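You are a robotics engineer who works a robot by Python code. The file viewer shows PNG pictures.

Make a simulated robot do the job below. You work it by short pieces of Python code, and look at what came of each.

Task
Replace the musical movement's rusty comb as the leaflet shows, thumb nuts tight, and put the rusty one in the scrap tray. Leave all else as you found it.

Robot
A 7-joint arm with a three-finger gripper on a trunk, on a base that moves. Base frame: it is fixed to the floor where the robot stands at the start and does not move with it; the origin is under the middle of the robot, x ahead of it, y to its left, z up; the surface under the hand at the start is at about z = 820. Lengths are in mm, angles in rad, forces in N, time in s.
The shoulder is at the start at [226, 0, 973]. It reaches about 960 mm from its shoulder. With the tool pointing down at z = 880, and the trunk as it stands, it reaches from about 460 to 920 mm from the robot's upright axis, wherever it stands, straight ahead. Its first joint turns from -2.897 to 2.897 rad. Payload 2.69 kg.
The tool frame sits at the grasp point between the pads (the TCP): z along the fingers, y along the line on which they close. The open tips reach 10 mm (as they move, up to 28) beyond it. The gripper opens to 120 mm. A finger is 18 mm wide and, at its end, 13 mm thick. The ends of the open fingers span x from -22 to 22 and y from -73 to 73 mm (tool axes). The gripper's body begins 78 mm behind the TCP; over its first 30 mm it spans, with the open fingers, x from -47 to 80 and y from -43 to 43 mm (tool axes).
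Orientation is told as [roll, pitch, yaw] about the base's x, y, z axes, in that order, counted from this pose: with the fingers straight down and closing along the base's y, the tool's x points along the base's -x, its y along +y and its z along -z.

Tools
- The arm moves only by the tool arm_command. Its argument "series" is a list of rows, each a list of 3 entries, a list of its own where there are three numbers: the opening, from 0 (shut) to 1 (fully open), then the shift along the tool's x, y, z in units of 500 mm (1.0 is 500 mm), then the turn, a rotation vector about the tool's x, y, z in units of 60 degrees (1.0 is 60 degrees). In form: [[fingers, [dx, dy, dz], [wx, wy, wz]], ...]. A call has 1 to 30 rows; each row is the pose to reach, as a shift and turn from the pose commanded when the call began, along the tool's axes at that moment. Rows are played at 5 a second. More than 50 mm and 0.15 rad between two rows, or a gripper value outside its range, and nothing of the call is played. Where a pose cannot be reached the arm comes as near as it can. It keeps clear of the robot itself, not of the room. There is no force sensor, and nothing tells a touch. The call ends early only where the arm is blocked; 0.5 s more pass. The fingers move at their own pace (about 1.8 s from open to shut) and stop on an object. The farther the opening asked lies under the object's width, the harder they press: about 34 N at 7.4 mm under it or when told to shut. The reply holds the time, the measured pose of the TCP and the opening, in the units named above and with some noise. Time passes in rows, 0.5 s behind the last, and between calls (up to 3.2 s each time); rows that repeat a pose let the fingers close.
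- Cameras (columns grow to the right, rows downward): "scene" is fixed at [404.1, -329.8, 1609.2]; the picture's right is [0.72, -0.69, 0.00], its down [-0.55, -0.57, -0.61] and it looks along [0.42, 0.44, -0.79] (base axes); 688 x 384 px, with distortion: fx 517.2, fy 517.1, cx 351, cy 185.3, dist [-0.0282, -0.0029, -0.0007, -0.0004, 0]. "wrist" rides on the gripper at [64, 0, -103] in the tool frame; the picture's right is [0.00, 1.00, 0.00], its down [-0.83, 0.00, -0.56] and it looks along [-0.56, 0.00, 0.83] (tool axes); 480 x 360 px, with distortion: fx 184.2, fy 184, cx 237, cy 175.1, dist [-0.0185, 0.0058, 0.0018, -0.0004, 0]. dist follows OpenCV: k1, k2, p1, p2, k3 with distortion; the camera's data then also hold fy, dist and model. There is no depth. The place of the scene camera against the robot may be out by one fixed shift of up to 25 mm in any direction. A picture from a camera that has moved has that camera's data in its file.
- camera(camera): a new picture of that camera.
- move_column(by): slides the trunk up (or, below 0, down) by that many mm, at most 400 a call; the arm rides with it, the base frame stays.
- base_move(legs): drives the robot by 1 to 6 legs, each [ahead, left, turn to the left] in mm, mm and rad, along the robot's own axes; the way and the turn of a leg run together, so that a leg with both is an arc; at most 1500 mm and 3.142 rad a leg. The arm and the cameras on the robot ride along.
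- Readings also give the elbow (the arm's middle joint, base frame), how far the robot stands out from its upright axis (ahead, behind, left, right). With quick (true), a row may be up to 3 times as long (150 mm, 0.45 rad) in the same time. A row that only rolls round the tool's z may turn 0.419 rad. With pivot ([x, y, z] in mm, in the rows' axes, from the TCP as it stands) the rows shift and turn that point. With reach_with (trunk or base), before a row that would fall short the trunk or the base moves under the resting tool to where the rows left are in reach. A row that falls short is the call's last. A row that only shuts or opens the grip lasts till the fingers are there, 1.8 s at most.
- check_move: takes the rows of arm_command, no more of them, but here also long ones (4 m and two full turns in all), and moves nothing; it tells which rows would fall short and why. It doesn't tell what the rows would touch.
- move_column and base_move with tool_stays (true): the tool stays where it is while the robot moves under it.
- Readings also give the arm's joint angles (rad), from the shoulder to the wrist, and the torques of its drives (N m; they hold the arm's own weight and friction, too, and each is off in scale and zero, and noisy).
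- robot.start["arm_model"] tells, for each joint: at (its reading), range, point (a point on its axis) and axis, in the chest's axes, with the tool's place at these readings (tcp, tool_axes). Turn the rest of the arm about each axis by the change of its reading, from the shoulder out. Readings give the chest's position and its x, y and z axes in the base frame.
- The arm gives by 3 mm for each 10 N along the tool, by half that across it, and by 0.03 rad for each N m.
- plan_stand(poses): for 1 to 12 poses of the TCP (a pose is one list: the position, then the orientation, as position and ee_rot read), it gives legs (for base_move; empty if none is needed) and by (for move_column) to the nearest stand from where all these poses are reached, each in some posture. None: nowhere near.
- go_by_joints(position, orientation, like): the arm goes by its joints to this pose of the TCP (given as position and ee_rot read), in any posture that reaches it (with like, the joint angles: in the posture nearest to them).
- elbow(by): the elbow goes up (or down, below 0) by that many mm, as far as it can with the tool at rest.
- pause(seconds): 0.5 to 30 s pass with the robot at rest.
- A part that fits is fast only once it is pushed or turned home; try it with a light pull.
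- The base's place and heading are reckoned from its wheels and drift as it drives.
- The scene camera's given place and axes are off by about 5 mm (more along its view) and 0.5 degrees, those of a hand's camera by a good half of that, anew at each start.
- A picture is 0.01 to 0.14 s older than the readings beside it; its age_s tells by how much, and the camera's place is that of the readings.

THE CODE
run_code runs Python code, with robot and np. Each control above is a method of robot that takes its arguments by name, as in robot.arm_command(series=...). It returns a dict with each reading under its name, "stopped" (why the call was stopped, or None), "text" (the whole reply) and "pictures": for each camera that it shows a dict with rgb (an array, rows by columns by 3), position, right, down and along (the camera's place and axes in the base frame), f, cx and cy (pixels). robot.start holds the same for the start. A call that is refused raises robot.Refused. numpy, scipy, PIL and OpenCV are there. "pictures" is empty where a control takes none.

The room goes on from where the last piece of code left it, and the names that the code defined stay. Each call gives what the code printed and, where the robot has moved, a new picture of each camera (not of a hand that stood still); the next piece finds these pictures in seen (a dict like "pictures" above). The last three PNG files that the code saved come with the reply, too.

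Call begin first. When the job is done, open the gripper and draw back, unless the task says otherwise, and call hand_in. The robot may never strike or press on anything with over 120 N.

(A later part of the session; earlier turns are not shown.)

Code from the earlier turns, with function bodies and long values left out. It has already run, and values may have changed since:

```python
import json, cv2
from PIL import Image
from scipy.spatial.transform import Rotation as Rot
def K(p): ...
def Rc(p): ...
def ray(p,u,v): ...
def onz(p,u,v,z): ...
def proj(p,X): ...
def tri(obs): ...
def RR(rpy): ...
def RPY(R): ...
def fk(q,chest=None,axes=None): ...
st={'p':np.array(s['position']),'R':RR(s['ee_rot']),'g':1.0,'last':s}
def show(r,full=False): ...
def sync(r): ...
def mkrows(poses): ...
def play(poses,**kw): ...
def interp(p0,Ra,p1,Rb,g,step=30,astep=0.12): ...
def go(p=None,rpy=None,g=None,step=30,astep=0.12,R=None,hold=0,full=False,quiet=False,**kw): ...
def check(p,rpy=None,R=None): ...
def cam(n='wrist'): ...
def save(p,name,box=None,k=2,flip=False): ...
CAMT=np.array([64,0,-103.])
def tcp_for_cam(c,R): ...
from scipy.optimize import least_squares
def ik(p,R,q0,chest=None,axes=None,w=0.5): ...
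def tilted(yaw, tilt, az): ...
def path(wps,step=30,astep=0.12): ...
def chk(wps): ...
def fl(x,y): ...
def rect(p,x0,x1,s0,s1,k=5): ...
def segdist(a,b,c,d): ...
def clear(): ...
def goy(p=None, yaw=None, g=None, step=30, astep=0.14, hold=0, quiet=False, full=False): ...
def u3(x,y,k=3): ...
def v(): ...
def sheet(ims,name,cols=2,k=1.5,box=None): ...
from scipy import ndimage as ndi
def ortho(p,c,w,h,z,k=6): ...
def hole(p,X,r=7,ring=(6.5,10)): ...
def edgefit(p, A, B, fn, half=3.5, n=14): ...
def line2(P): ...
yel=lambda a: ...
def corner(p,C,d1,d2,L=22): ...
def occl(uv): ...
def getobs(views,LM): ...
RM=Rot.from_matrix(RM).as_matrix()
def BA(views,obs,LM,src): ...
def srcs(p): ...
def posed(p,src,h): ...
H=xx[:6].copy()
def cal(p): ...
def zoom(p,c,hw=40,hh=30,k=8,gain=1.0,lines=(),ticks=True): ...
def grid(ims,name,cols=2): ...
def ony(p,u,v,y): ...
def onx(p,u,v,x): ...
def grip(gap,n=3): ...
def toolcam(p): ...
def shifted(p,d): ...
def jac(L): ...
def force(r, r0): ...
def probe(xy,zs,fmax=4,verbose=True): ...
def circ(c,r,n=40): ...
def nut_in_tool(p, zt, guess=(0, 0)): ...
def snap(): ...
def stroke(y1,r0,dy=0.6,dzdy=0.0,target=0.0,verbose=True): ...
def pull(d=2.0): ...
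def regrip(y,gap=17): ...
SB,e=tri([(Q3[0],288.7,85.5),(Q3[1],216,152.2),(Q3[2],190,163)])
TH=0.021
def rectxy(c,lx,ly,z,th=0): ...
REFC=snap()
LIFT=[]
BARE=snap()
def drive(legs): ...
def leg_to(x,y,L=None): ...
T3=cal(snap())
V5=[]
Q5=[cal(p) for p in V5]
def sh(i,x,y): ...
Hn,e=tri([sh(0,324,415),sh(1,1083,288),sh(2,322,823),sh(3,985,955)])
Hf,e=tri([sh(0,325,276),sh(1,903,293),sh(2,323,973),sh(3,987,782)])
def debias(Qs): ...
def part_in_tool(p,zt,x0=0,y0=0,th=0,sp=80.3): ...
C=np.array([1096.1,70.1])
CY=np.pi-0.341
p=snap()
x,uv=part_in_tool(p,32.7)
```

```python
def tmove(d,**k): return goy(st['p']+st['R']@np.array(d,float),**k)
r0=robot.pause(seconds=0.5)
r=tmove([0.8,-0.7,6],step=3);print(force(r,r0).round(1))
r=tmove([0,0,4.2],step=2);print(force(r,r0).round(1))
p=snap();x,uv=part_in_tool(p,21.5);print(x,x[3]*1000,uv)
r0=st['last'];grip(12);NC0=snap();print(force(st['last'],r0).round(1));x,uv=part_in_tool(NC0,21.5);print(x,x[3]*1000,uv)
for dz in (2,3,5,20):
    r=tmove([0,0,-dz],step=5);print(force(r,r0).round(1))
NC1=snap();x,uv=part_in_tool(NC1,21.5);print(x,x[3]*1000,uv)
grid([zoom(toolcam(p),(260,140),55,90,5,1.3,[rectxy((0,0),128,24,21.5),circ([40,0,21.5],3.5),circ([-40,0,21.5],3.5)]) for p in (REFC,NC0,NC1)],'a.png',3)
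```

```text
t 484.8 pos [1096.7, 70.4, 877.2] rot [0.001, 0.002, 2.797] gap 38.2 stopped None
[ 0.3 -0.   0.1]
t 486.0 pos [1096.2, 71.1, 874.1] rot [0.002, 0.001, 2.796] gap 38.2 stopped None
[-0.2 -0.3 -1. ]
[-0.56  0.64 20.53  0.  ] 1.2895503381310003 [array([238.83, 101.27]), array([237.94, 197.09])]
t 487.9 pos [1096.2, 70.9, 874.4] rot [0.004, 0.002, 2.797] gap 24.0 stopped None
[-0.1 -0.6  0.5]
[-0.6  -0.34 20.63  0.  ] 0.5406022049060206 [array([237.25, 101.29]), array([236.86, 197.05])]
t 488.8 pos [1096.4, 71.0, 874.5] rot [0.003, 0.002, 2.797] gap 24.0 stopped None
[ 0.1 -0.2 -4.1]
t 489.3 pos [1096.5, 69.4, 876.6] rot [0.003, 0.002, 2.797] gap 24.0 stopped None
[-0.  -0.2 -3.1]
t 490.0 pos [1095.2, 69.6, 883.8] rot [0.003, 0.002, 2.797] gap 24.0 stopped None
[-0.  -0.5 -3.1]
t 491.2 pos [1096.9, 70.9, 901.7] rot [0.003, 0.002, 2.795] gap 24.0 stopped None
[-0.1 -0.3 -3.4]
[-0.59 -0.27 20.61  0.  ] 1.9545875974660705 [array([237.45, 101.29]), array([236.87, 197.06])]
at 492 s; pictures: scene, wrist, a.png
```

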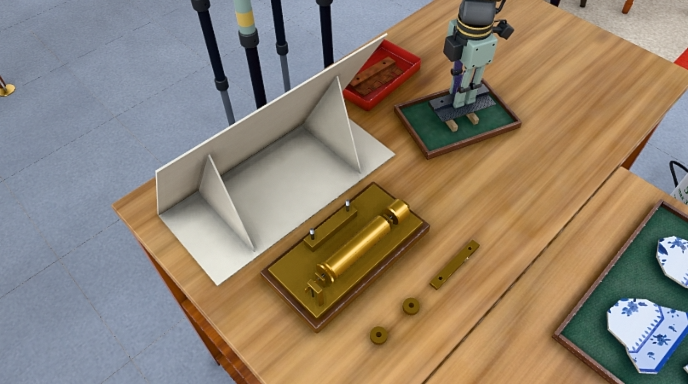

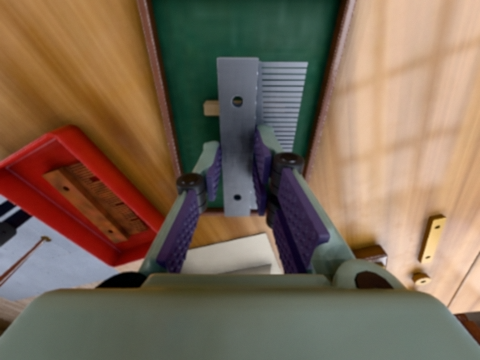

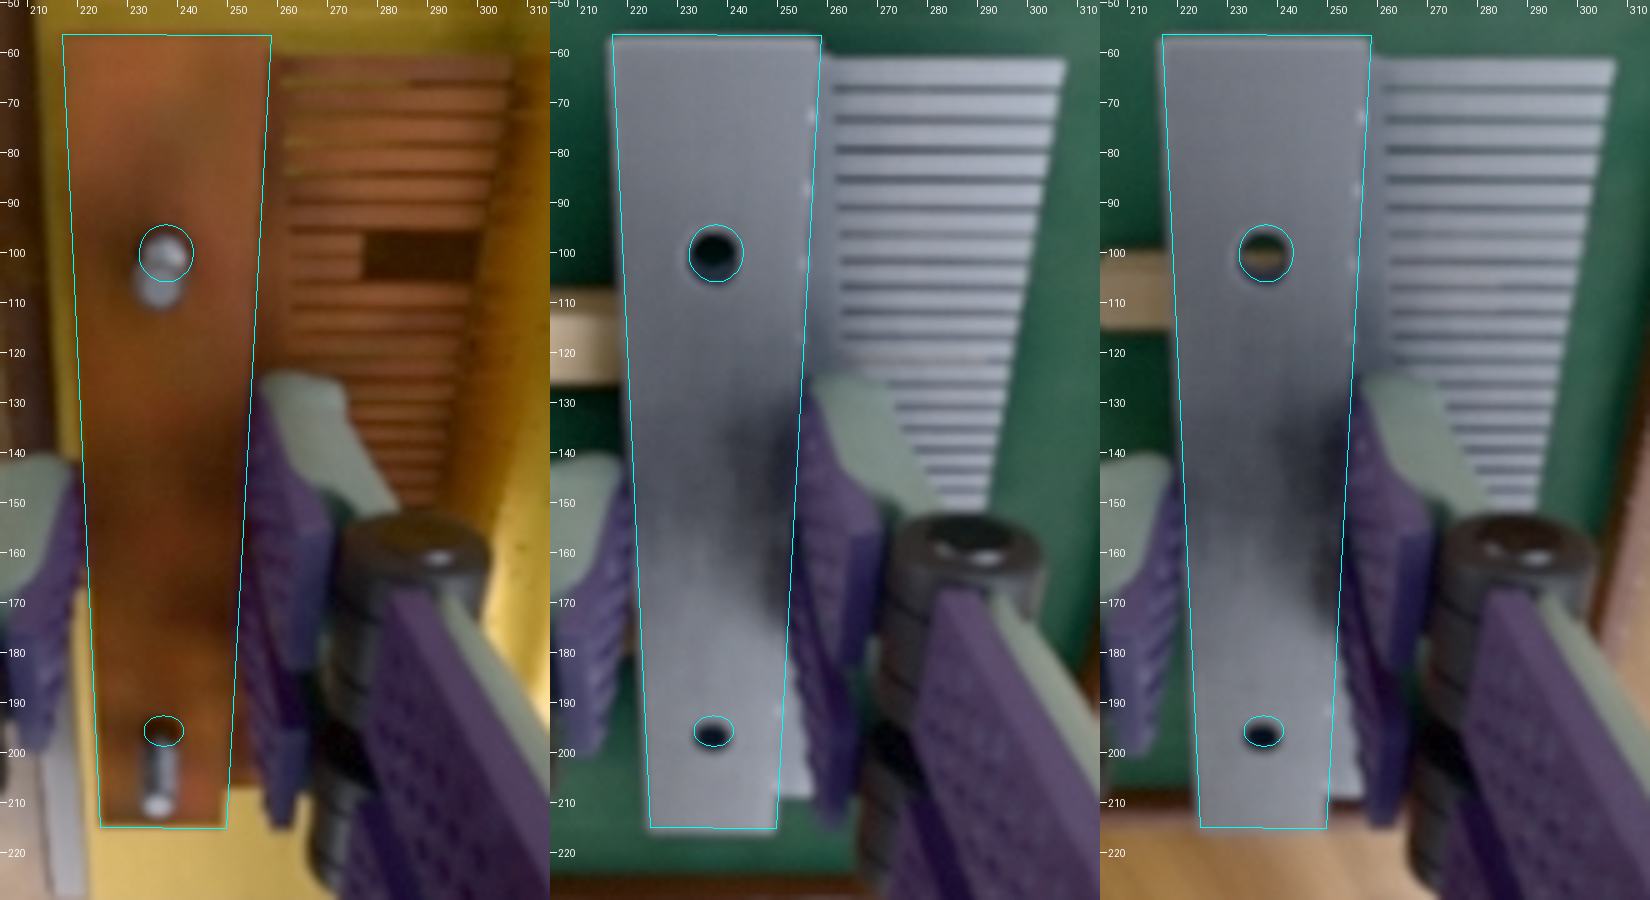

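```python
goy([1110,120,980],step=20);goy([1150,290,1080],1.62,step=25,astep=0.1,full=True);goy([1167,318,1160],1.62,step=15,full=True)
h=st['last']['robot x, y, heading'][2]
r=drive([[0,0,-h]])
if not r['stopped']: r=drive([leg_to(-70,820)])
print(part_in_tool(snap(),21)[0])
```

```text
t 493.1 pos [1109.7, 121.2, 980.8] rot [0.001, 0.002, 2.799] gap 24.0 stopped None
t 496.0 pos [1150.0, 288.3, 1079.6] rot [0.003, 0.0, 1.62] gap 24.0 stopped None
 q [-1.143, 1.932, 0.902, 2.11, 0.883, 1.89, -1.23] tau [-1.49, 10.27, -8.04, -5.43, -0.15, 0.05, -0.03] elbow [1448.5, 440.8, 1177.0] trunk [-609.0, 4.0] base [1152.4, 823.2, -1.541]
t 497.6 pos [1165.3, 318.8, 1161.3] rot [0.003, 0.0, 1.622] gap 24.0 stopped None
 q [-1.218, 2.044, 0.744, 1.969, 0.728, 2.009, -1.185] tau [-1.83, 9.75, -7.07, -5.84, -0.09, -0.02, 0.01] elbow [1441.4, 474.1, 1217.1] trunk [-609.0, 4.0] base [1152.5, 823.2, -1.541]
t 501.6 pos [1652.8, 797.1, 1159.7] rot [-0.004, -0.001, 3.111] gap 24.0 stopped None
 q [-1.216, 2.046, 0.747, 1.97, 0.73, 2.012, -1.185] tau [-0.84, 10.35, -7.04, -5.96, -0.06, -0.05, 0.0] elbow [1523.0, 1083.5, 1217.8] trunk [-608.0, 5.0] base [1149.9, 822.0, -0.057]
None [589.0, 306.0, 348.0, 306.0]
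t 508.0 pos [431.1, 777.5, 1158.9] rot [-0.004, 0.0, 3.105] gap 24.0 stopped None
 q [-1.216, 2.047, 0.747, 1.97, 0.73, 2.012, -1.185] tau [-0.92, 9.82, -6.84, -6.33, -0.18, 0.05, 0.05] elbow [300.7, 1062.5, 1218.8] trunk [-608.0, 5.0] base [-71.1, 802.8, -0.064]
None [590.0, 306.0, 348.0, 306.0]
[-7.11 -0.67 28.01 -0.01]
at 508 s; pictures: scene, wrist
```

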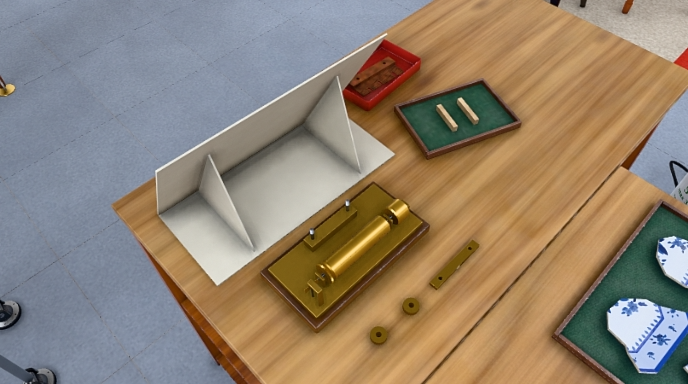

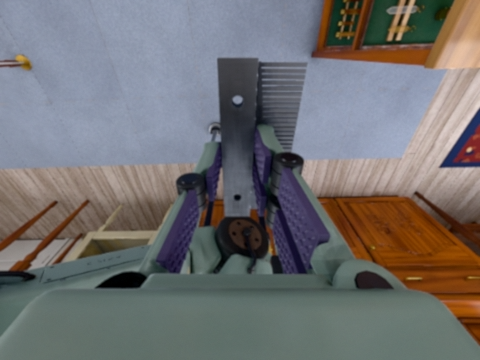

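```python
r=drive([[0,0,0.055]])
r=drive([leg_to(-85,-305)])
if not r['stopped']: r=drive([leg_to(-5,-310)])
p=snap();q=cal(p);print('table edge',onz(q,10,116,819))
grid([zoom(toolcam(p),(260,140),55,90,5,1.3,[rectxy((0,0),128,24,21.5),circ([40,0,21.5],3.5),circ([-40,0,21.5],3.5)]) for p in (NC1,p)],'a.png',2)
```

```text
t 509.4 pos [431.5, 804.3, 1159.9] rot [-0.005, -0.003, -3.126] gap 24.0 stopped None
 q [-1.216, 2.047, 0.747, 1.97, 0.73, 2.012, -1.185] tau [-0.92, 10.29, -6.72, -5.96, 0.0, 0.06, -0.01] elbow [284.5, 1087.2, 1218.6] trunk [-608.0, 5.0] base [-71.5, 807.0, -0.005]
None [589.0, 306.0, 347.0, 306.0]
t 518.5 pos [424.2, -343.8, 1161.0] rot [-0.004, -0.001, -3.118] gap 24.0 stopped None
 q [-1.216, 2.047, 0.747, 1.97, 0.73, 2.012, -1.185] tau [-1.43, 9.36, -7.1, -6.05, -0.07, -0.04, 0.01] elbow [277.5, -67.2, 1220.3] trunk [-608.0, 5.0] base [-73.4, -349.6, 0.0]
None [589.0, 306.0, 348.0, 306.0]
t 520.0 pos [492.2, -303.8, 1160.4] rot [-0.002, -0.001, -3.118] gap 24.0 stopped None
 q [-1.216, 2.047, 0.747, 1.97, 0.73, 2.012, -1.185] tau [-1.3, 10.04, -7.16, -5.76, 0.07, -0.05, 0.01] elbow [343.0, -24.1, 1221.2] trunk [-608.0, 5.0] base [-10.3, -305.9, 0.001]
None [589.0, 306.0, 347.0, 306.0]
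table edge [418.24 247.74 819.  ]
at 520 s; pictures: scene, wrist, a.png
```

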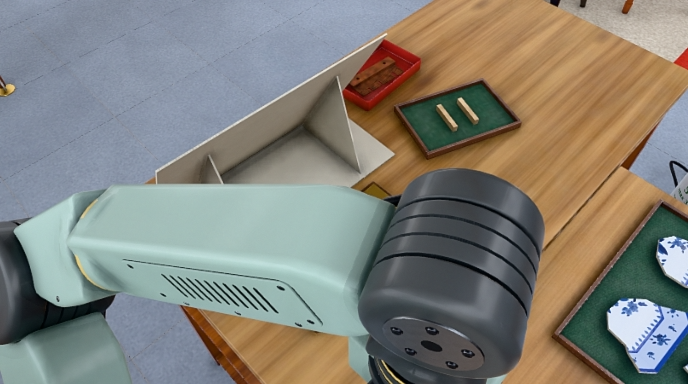

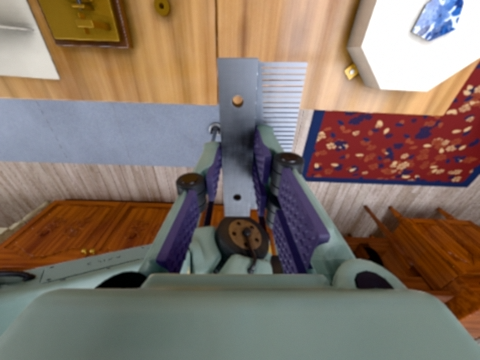

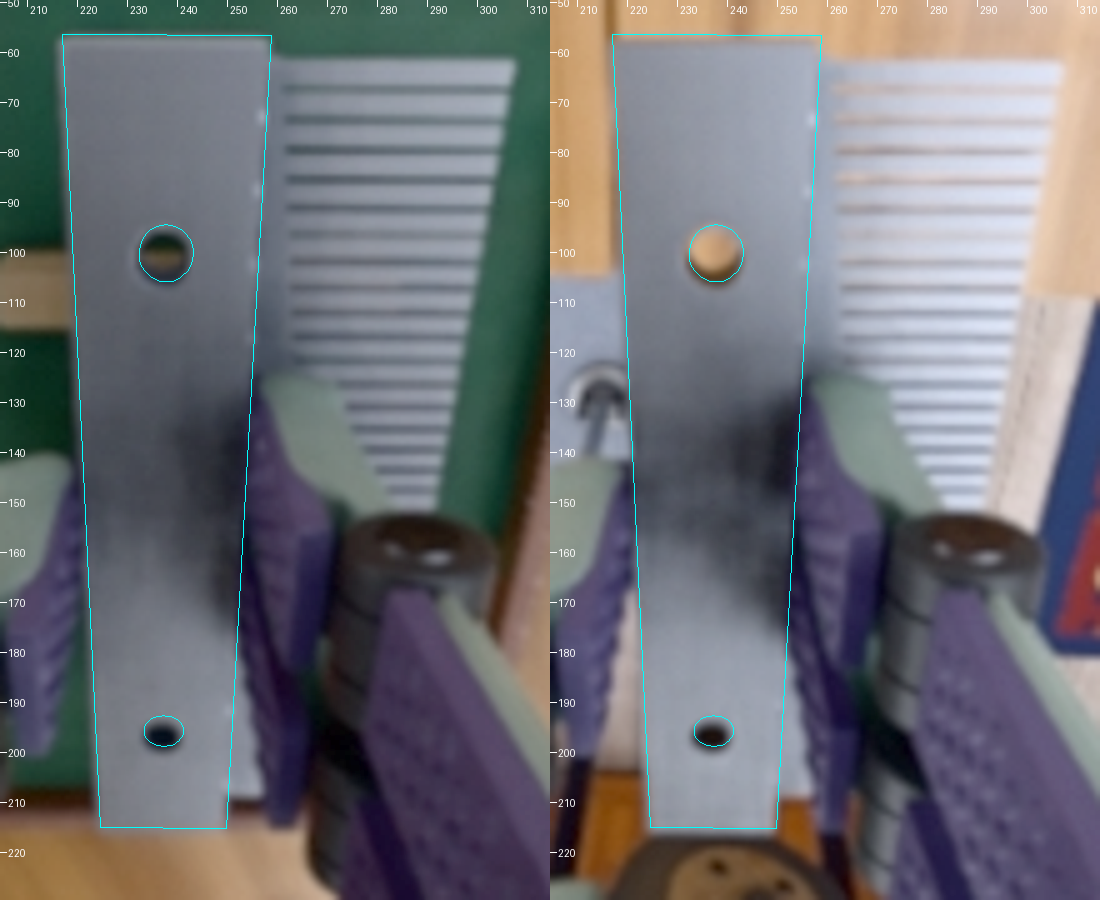

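```python
save(p,'a.png',box=(0,0,200,120),k=6)
for n,uv,z in [('stand nb',(59,79),822),('plate nl',(55.5,39.5),851.5),('plate nr',(119.5,41.5),851.5),('edge',(0,97),819),('edge',(440,115),819),('nutA',(161,7),833)]: print(n,onz(q,*uv,z))
goy([600,-200,1050],np.pi+0.04,step=25);goy([680,-90,990],step=25,full=True)
G1=cal(snap());save(G1,'b.png',k=2.5)
```

```text
stand nb [502.89  84.68 822.  ]
plate nl [571.91  32.34 851.5 ]
plate nr [571.57 -84.02 851.5 ]
edge [461.65 241.79 819.  ]
edge [ 451.7  -790.54  819.  ]
nutA [ 624.13 -163.72  833.  ]
t 522.6 pos [600.1, -199.5, 1049.1] rot [-0.005, 0.001, -3.1] gap 24.0 stopped None
t 524.3 pos [681.4, -89.3, 989.8] rot [-0.002, -0.002, -3.103] gap 24.0 stopped None
 q [-1.281, 1.841, 1.323, 1.614, 1.285, 1.799, -0.436] tau [-1.5, 17.11, -11.47, -2.45, -0.01, -0.11, 0.0] elbow [349.5, 13.6, 1133.3] trunk [-608.0, 5.0] base [-10.0, -305.7, 0.001]
at 525 s; pictures: scene, wrist, a.png, b.png
```

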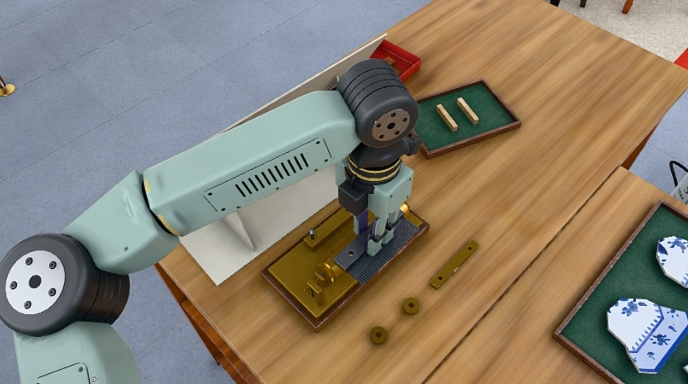

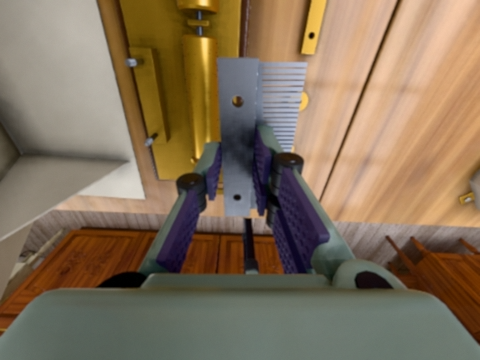

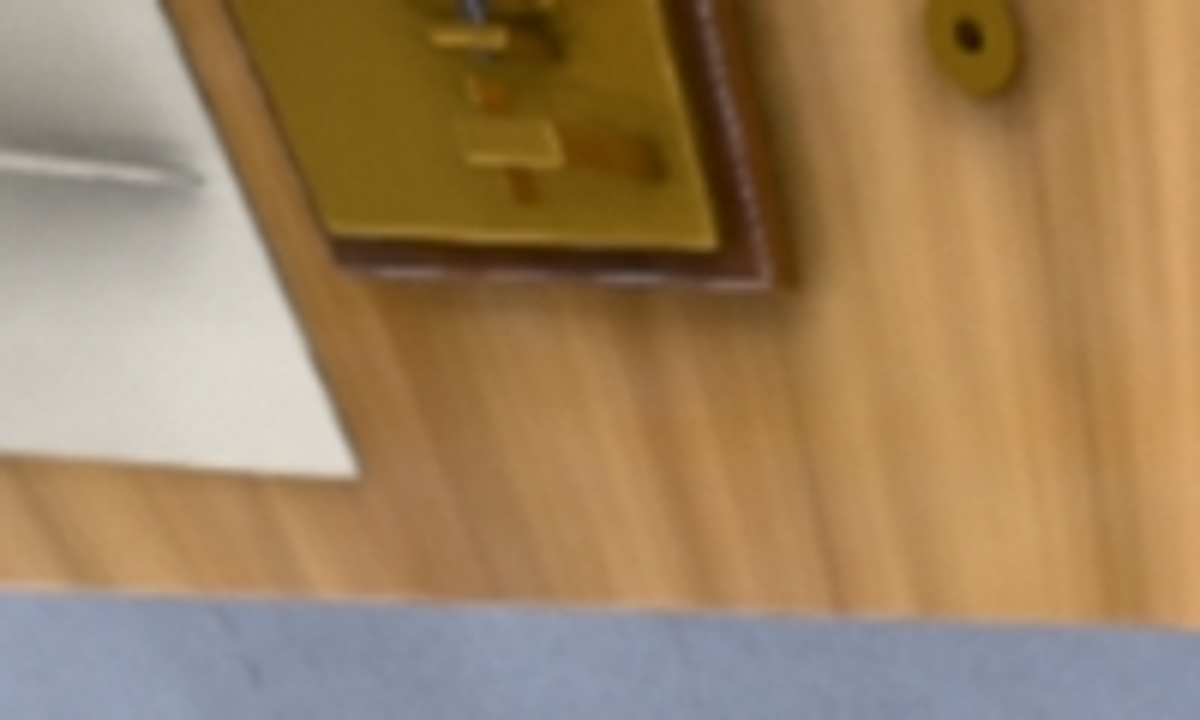

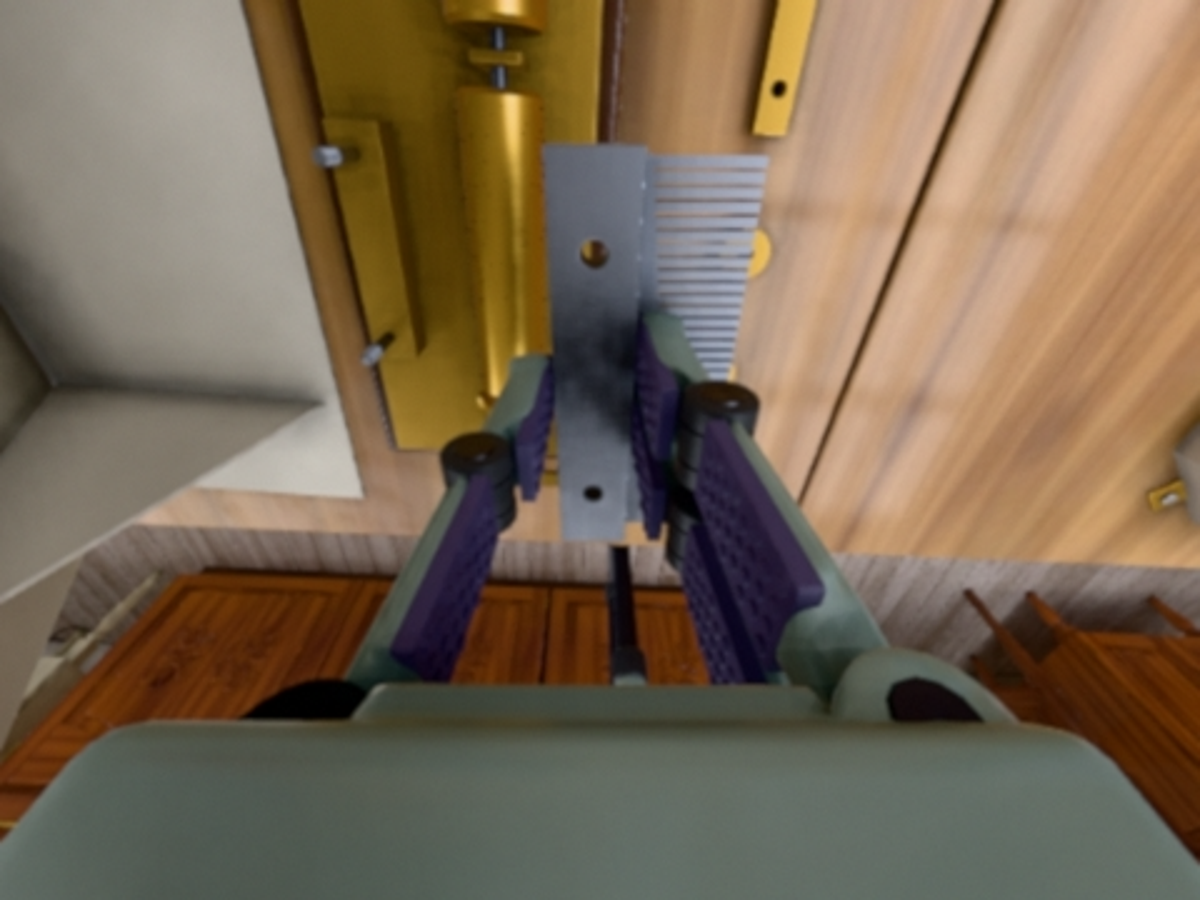

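```python
E0,E1=np.array([502,114,1085.]),np.array([925,106,1085.])
def raysall(q):
    uu,vv=np.meshgrid(np.arange(480.),np.arange(360.))
    n=cv2.undistortPoints(np.stack([uu,vv],-1).reshape(-1,1,2),K(q),np.array(q['dist']))[:,0]
    return (np.c_[n,np.ones(len(n))]@Rc(q).T).reshape(360,480,3)
MC=np.array([697.6,0.9]);cT,sT=np.cos(TH),np.sin(TH)
def loc(X): d=X[...,:2]-MC;return d[...,0]*cT+d[...,1]*sT,-d[...,0]*sT+d[...,1]*cT
def depthmodel(q):
    D=raysall(q);o=np.array(q['position'])
    def pl(z): return o+D*((z-o[2])/np.minimum(D[...,2],-1e-3))[...,None]
    X=pl(819.);ok=(X[...,0]>440)&(X[...,1]<200)&(X[...,1]>-420)
    for z,fn in [(822,lambda a,b,P:(P[...,1]>101)&(P[...,0]>500)&(P[...,0]<925)),(848,lambda a,b,P:(abs(a)<134)&(abs(b)<69)),(851.5,lambda a,b,P:(abs(a)<127)&(abs(b)<61)),(869,lambda a,b,P:(abs(a)<53)&(abs(b-41)<13)),(878,lambda a,b,P:(a>-80)&(a<118)&(abs(b+19)<20))]:
        P=pl(z);a,b=loc(P);m=fn(a,b,P);X[m]=P[m]
    return X,ok
def handmask(kind='comb'):
    m=np.ones((360,480),np.uint8);m[262:]=0
    cv2.fillPoly(m,[np.array([(130,275),(168,180),(196,134),(216,134),(216,120),(284,118),(310,150),(360,275)])],0)
    if kind=='comb': cv2.fillPoly(m,[np.array([(212,51),(314,55),(298,160),(260,222),(218,222)])],0)
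    if kind=='bar': cv2.fillPoly(m,[np.array([(219,63),(256,63),(252,216),(222,216)])],0)
    m[:3]=0;m[:,:3]=0;m[:,-3:]=0
    return m.astype(bool)
def feat(rgb,sg):
    a=np.log(rgb.astype(np.float32)+12);f=cv2.GaussianBlur(a,(0,0),sg)-cv2.GaussianBlur(a,(0,0),sg*3);return f
def sample(f,uv): return np.stack([ndi.map_coordinates(f[...,c],[uv[:,1],uv[:,0]],order=1,mode='nearest') for c in range(3)],-1)
def fproj(q,Xc):
    x=Xc[:,0]/Xc[:,2];y=Xc[:,1]/Xc[:,2];k1,k2,p1,p2,_=q['dist'];r2=x*x+y*y;d=1+k1*r2+k2*r2*r2
    return np.c_[q['f']*(x*d+2*p1*x*y+p2*(r2+2*x*x))+q['cx'],q['fy']*(y*d+p1*(r2+2*y*y)+2*p2*x*y)+q['cy']]
CT=Rot.from_rotvec(H[3:6]).as_matrix()@RM;CP=CAMT+H[:3]
def register(ref,cur,t0,R0_,kref='comb',kcur='comb',sgs=(3,1.5,0.9),extra=None):
    # pose (t,R) of the tool at picture cur, in the frame of calibrated picture ref
    X,ok=depthmodel(ref);m=ndi.binary_erosion(handmask(kref),iterations=4)&ok;mc=ndi.binary_erosion(handmask(kcur),iterations=4)
    if extra is not None: m&=extra(X)
    x=np.zeros(6)
    for sg in sgs:
        fr=feat(ref['rgb'],sg);fc=feat(cur['rgb'],sg)
        g=np.hypot(*np.gradient(fr.sum(2)));sel=m&(g>np.percentile(g[m],72));P=X[sel];val=fr[sel]
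        def uvs(x):
            R=Rot.from_rotvec(x[3:]/200).as_matrix()@R0_;return fproj(cur,(P-(t0+x[:3]+R@CP))@(R@CT))
        uv=uvs(x);iu=np.clip(uv.round().astype(int),0,[479,359]);k=mc[iu[:,1],iu[:,0]];P=P[k];val=val[k]
        o=least_squares(lambda x:(sample(fc,uvs(x))-val).ravel(),x,loss='cauchy',f_scale=0.03,diff_step=None,x_scale=1.0,max_nfev=30,jac=lambda x:np.stack([((sample(fc,uvs(x+e*.1))-sample(fc,uvs(x-e*.1)))/.2).ravel() for e in np.eye(6)],1));x=o.x
    cc=np.corrcoef(sample(fc,uvs(x)).ravel(),val.ravel())[0,1]
    return t0+x[:3],Rot.from_rotvec(x[3:]/200).as_matrix()@R0_,cc
QL=[cal(p) for p in LIFT];QREF=cal(REFC)
import time;t_=time.time()
for q in [QREF]+QL+[cal(BARE)]:
    t,R,cc=register(QL[1],q,*q['T']);print(q['cmd'][0],'avg',q['T'][0],'reg',t,(RPY(R)*1000).round(1),round(cc,2),round(time.time()-t_,1))
```

```text
[696.9  41.6 902.5] avg [697.    41.62 903.45] reg [697.21  41.4  904.06] [   -0.7    -1.3 -3119.4] 0.84 2.5
[696.9  41.6 924. ] avg [697.18  41.3  923.09] reg [696.58  42.03 923.3 ] [   -1.7    -0.5 -3118.3] 0.97 4.3
[696.9  41.6 930. ] avg [696.81  42.06 929.76] reg [696.81  42.06 929.76] [   -1.6     0.7 -3118.4] 1.0 6.5
[696.9  41.6 936. ] avg [697.56  42.66 935.11] reg [696.96  42.28 935.19] [   -1.7     0.6 -3118.8] 0.98 8.0
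[696.9  41.6 942. ] avg [697.59  42.41 941.37] reg [697.01  42.5  941.56] [   -1.8     1.4 -3118.7] 0.97 9.4
[696.9  41.6 955. ] avg [697.87  41.34 954.83] reg [697.42  40.72 955.48] [   -2.2     2.  -3120.1] 0.92 11.0
[696.9  -8.3 950. ] avg [699.26  -8.4  950.37] reg [700.16 -10.98 952.76] [   -8.2     1.2 -3122.7] 0.64 13.6
at 525 s; pictures: none, as the robot has not moved
```

```python
print('studs',onz(G1,*u3(323,156,2.5),900),onz(G1,*u3(369,359,2.5),900))
goy([697,-30,975],np.pi+0.0,step=20);goy([697,15,957],step=10,hold=1,full=True);clear()
p=snap();q=cal(p)
t,R,cc=register(QL[4],p,q['T'][0]+[0,26,0],Rot.from_euler('z',0.02).as_matrix()@q['T'][1],sgs=(6,3,1.5,.9));print(q['T'][0],RPY(q['T'][1])*1000,'->',t,RPY(R)*1000,cc)
Image.fromarray(np.hstack([QL[4]['rgb'],p['rgb']])).resize((1920,720)).save('a.png')
```

```text
studs [736.5   11.68 900.  ] [656.66  12.53 900.  ]
t 526.0 pos [697.6, -31.5, 974.6] rot [0.0, -0.004, -3.139] gap 24.0 stopped None
t 527.4 pos [697.3, 15.0, 956.5] rot [0.0, -0.002, -3.136] gap 24.0 stopped None
 q [-1.297, 1.784, 1.4, 1.381, 1.391, 1.78, -0.122] tau [-1.65, 19.83, -10.86, -1.53, -0.01, -0.09, -0.04] elbow [346.9, 21.9, 1110.9] trunk [-608.0, 5.0] base [-10.0, -305.7, 0.001]
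  clearance to stand edge: forearm 114 upper 185 wrist 96 elbow [ 344.4    21.1  1112.29]
[697.38  14.72 956.71] [   -0.4     -0.86 -3136.82] -> [697.84  44.33 956.44] [   -0.57    -2.65 -3107.01] 0.9850725001843834
at 528 s; pictures: scene, wrist, a.png
```

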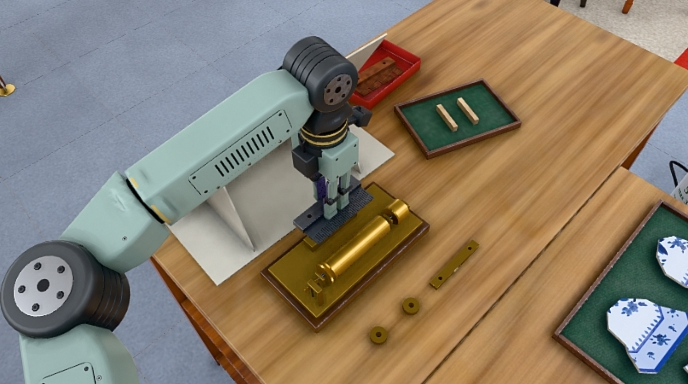

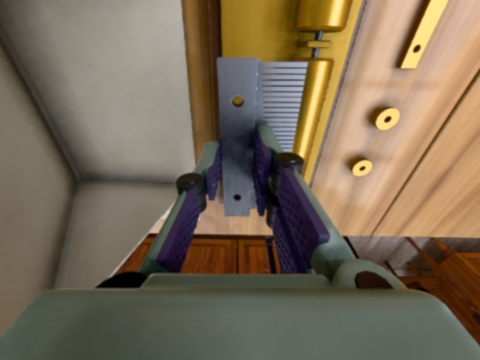

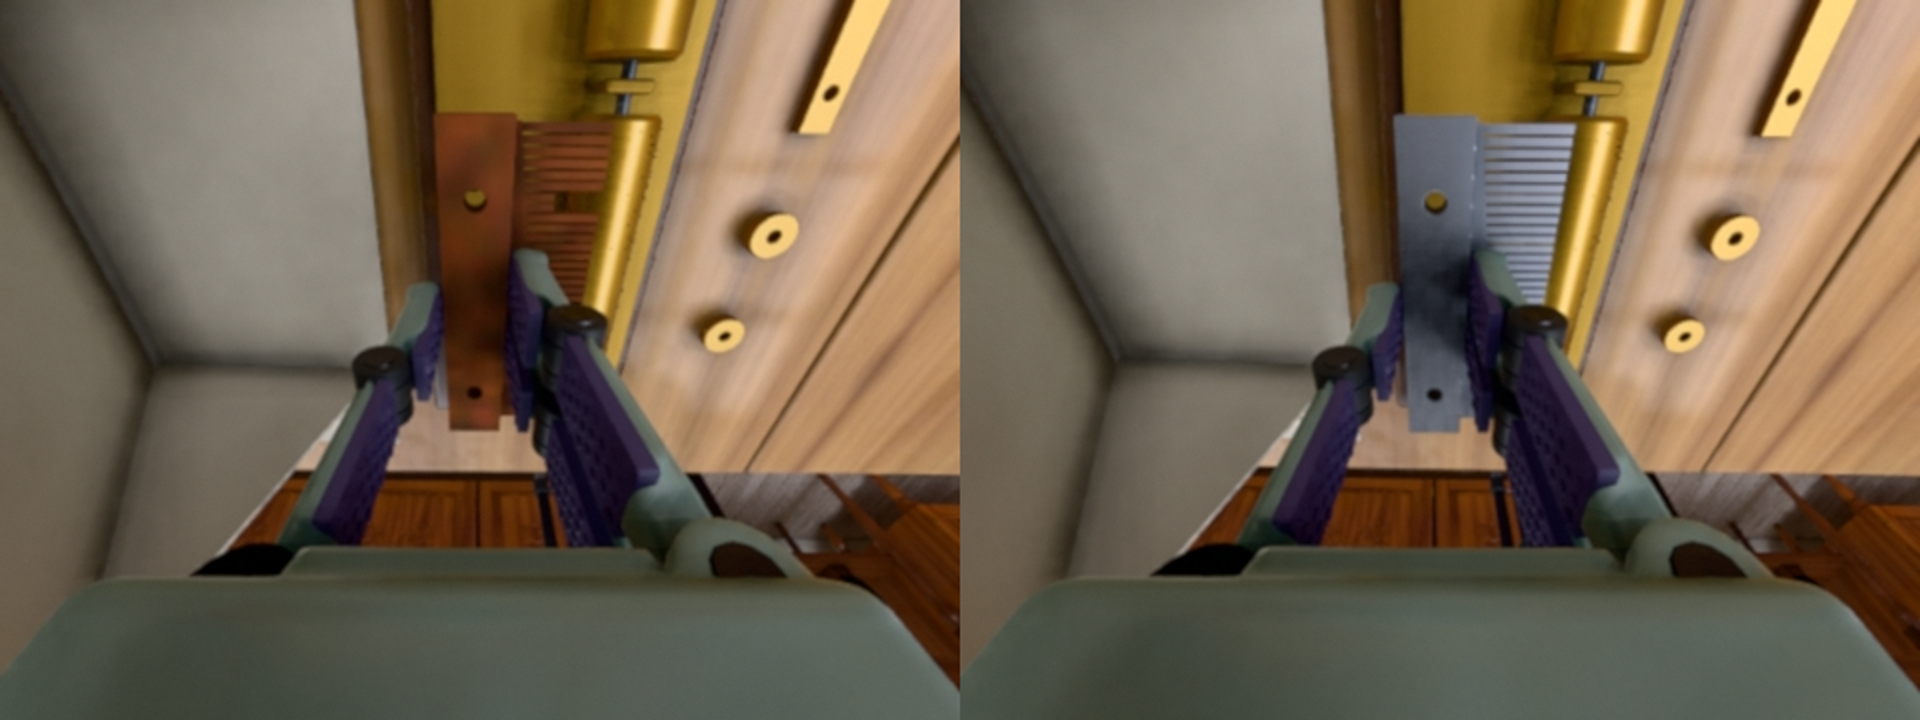

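```python
FR={'dt':np.array([0.3,29.5,0]),'dy':0.030}
def where(ref,kref='comb',kcur='comb',extra=None):
    p=snap();q=cal(p);Rz=Rot.from_euler('z',FR['dy']).as_matrix();c=np.array([697,12.4,0])
    t,R,cc=register(ref,p,c+Rz@(q['T'][0]-c)+FR['dt'],Rz@q['T'][1],kref,kcur,extra=extra)
    e=RPY(R);e[2]%=2*np.pi;print('  cmd',st['p'],round(st['yaw'],4),'avg',q['T'][0],'reg',t,(e*1000).round(1),round(cc,2));return t,e,p
def servo(ref,tgt,yaw,n=4,tol=0.3,**k):
    for i in range(n):
        t,e,p=where(ref,**k);d=np.array(tgt)-t;dy=yaw-e[2]
        if np.abs(d[:2]).max()<tol and abs(d[2])<1 and abs(dy)<0.004: return t,e,p
        goy(st['p']+Rot.from_euler('z',-FR['dy']).as_matrix()@d,st['yaw']+dy,step=5,quiet=True)
    return where(ref,**k)
YT=2*np.pi-3.1184
goy([697,12.4,940],np.pi-0.007,step=6,quiet=True)
t,e,p=servo(QL[1],[697.4,41.95,936],YT)
grid([zoom(toolcam(a),(237,100),20,20,12,1.6) for a in (LIFT[2],p)],'a.png',2)
```

```text
cmd [697.   12.4 940. ] 3.1346 avg [698.12  13.72 939.36] reg [698.92  41.66 939.85] [  -0.9   -1.9 3167.1] 0.97
  cmd [695.48  12.73 936.15] 3.1323 avg [696.91  12.77 935.14] reg [697.75  41.8  935.54] [  -0.7   -2.3 3167.2] 0.98
  cmd [695.14  12.89 936.61] 3.1298 avg [695.85  13.87 935.73] reg [697.2   42.56 935.35] [  -1.4   -2.7 3158.2] 0.98
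  cmd [695.33  12.28 937.26] 3.1364 avg [695.81  13.58 935.89] reg [696.66  41.93 936.18] [  -1.7   -2.8 3167.1] 0.98
  cmd [696.07  12.28 937.08] 3.1341 avg [696.89  13.06 936.45] reg [697.58  41.34 937.01] [  -1.7   -2.6 3167. ] 0.97
at 533 s; pictures: scene, wrist, a.png
```

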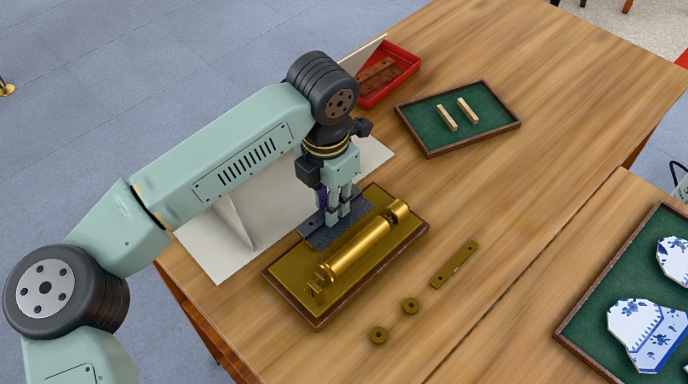

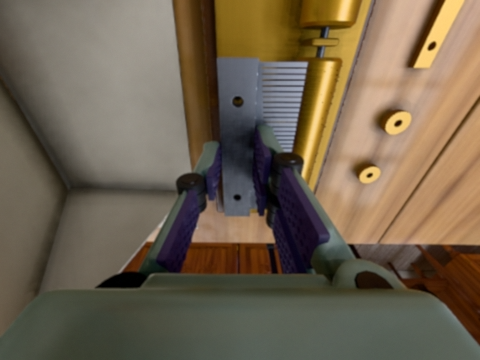

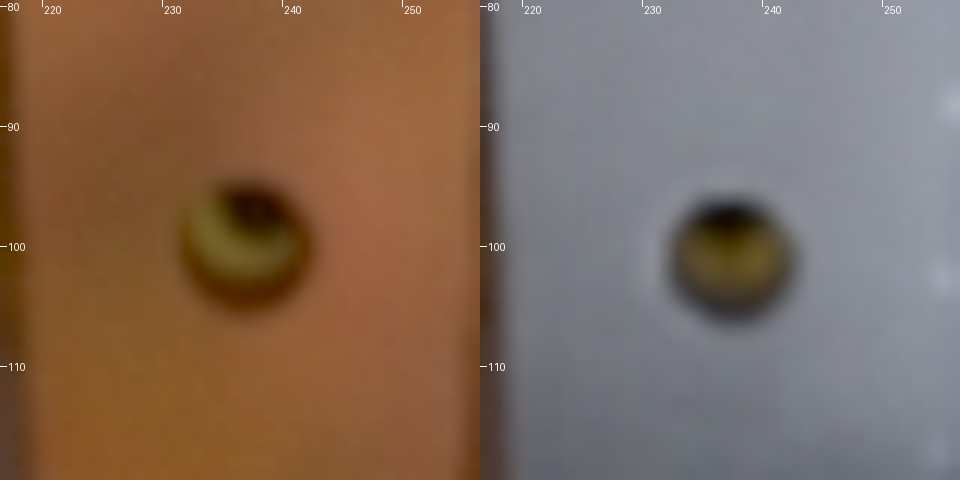

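```python
r0=robot.pause(seconds=0.5);xy=st['p'][:2]+[-0.1,0.3]
def descend(xy,zs,r0,fmax=6):
    for z in zs:
        r=goy([xy[0],xy[1],z],quiet=True);F=force(r,r0);print(round(z,1),r['position'],r['ee_rot'],'F',F.round(1),r['finger_gap'])
        if F[2]>fmax or r['stopped']: return False
    return True
ok=descend(xy,[935,933.5,932,930.5,929,927,924],r0)
t,e,p=where(QL[0]);
grid([zoom(toolcam(a),(247,140),45,90,5,1.3) for a in (LIFT[0],p)],'a.png',2)
```

```text
935 [696.1, 14.0, 933.4] [-0.002, -0.003, 3.136] F [-0.1 -0.2  0.5] 24.0
933.5 [695.7, 13.2, 931.4] [-0.002, -0.002, 3.138] F [ 0.1 -0.3 -0. ] 24.0
932 [696.4, 14.4, 929.8] [-0.002, -0.002, 3.138] F [-0.6 -0.6  1.1] 24.0
930.5 [697.4, 13.8, 929.1] [-0.002, -0.004, 3.138] F [-0.3 -0.6  0.2] 24.0
929 [697.4, 13.8, 929.1] [-0.002, -0.004, 3.138] F [-0.5 -0.6  0.9] 24.0
927 [696.1, 15.5, 927.9] [0.0, -0.002, 3.136] F [-0.  -1.8  1.1] 24.0
924 [696.9, 14.4, 924.9] [-0.002, -0.002, 3.138] F [-0.2 -1.1  0.4] 24.0
  cmd [695.97  12.58 924.  ] 3.1341 avg [696.79  13.56 924.14] reg [697.94  41.3  923.7 ] [  -1.1   -3.2 3167.1] 0.99
at 538 s; pictures: scene, wrist, a.png
```

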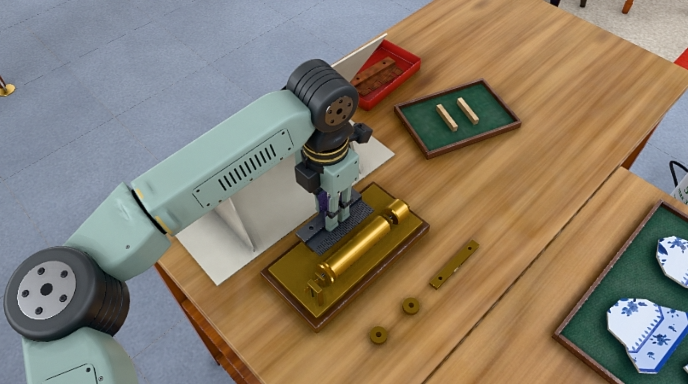

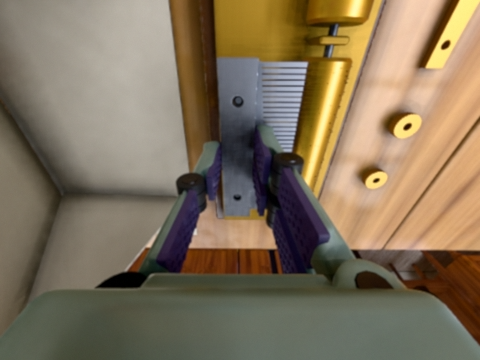

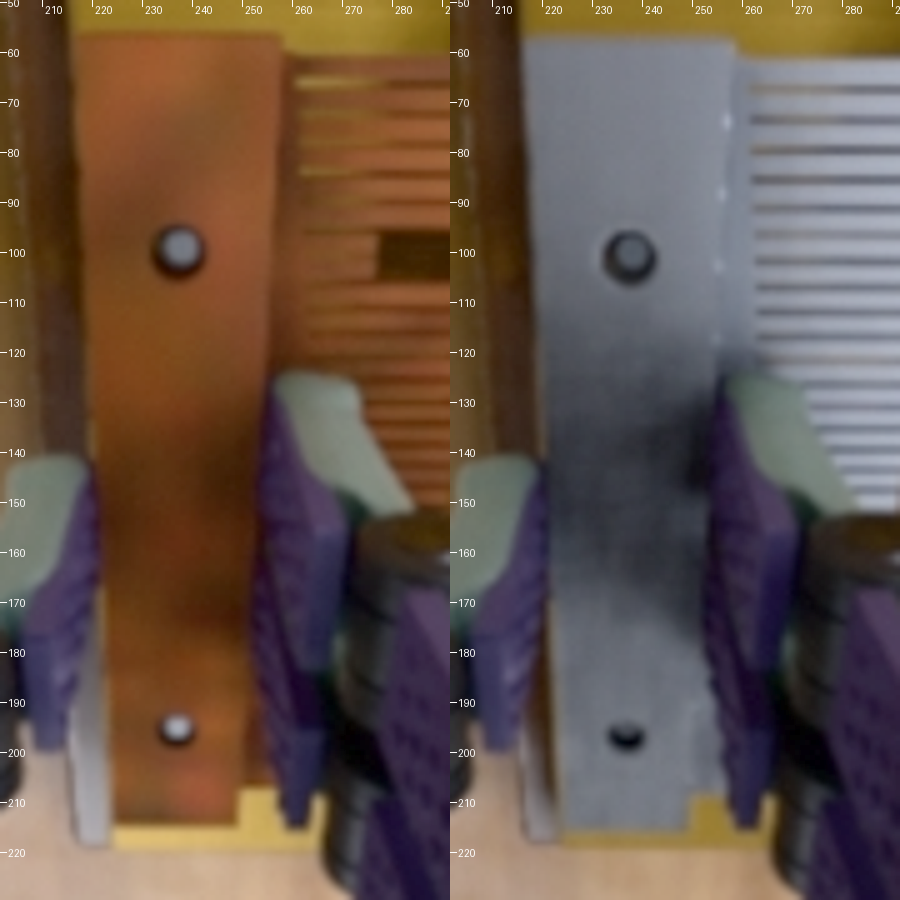

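```python
ok=descend(xy,[920,916,912,909,907,905.5,904,903,902,901,900],r0,fmax=7)
t,e,p=where(QREF);
grid([zoom(toolcam(a),(260,140),55,90,5,1.3) for a in (REFC,p)],'a.png',2)
```

```text
920 [696.2, 14.4, 921.5] [-0.002, -0.002, 3.138] F [-0.1 -0.4 -0. ] 24.0
916 [696.2, 14.3, 921.2] [-0.004, 0.003, 3.138] F [-1.8  0.4  8.2] 24.0
  cmd [695.97  12.58 916.  ] 3.1341 avg [696.95  13.52 918.79] reg [697.48  42.32 919.83] [  -1.9   10.9 3166.9] 0.93
at 539 s; pictures: scene, wrist, a.png
```

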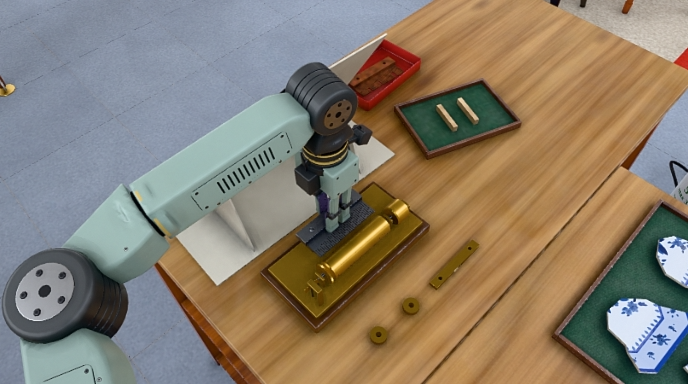

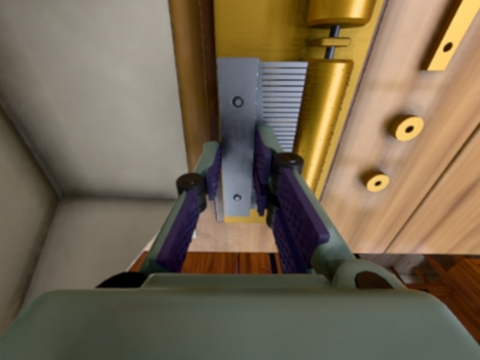

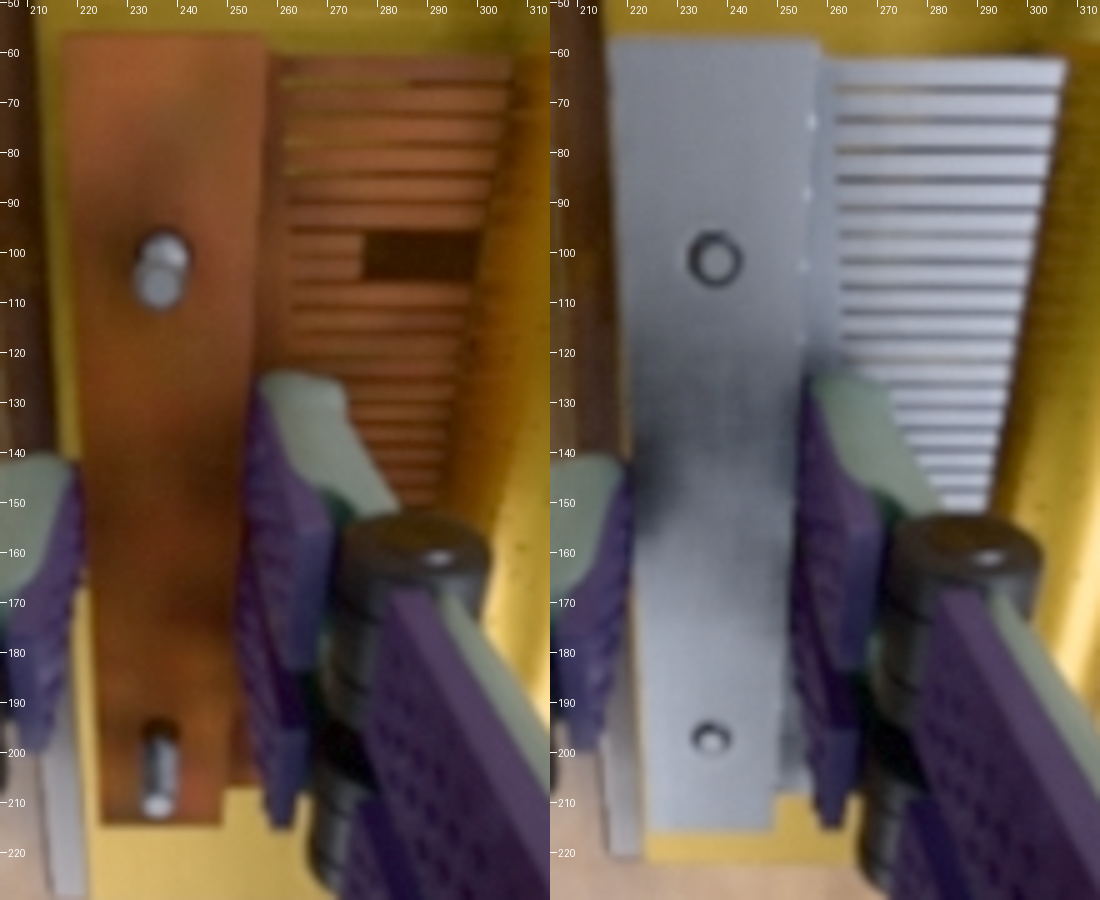

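```python
p_stuck=p
r=goy([xy[0],xy[1],921],quiet=True);print(force(r,r0).round(1))
t,e,p=where(QL[0])
grid([zoom(toolcam(a),c,12,12,20,1.0) for a in (LIFT[0],p_stuck,p) for c in ((237,101),(237,197))],'a.png',2)
grid([zoom(cal(BARE),SB-[0,0,15],25,25,12,1.3),zoom(G1,np.array([736.5,11.7,885]),25,25,12,1.3),zoom(G1,np.array([656.6,12.5,885]),25,25,12,1.3)],'b.png',3)
```

```text
[ 0.2 -0.  -0.9]
  cmd [695.97  12.58 921.  ] 3.1341 avg [696.48  12.86 920.65] reg [697.92  40.58 921.16] [  -1.8   -4.  3167.5] 0.99
at 540 s; pictures: scene, wrist, a.png, b.png
```

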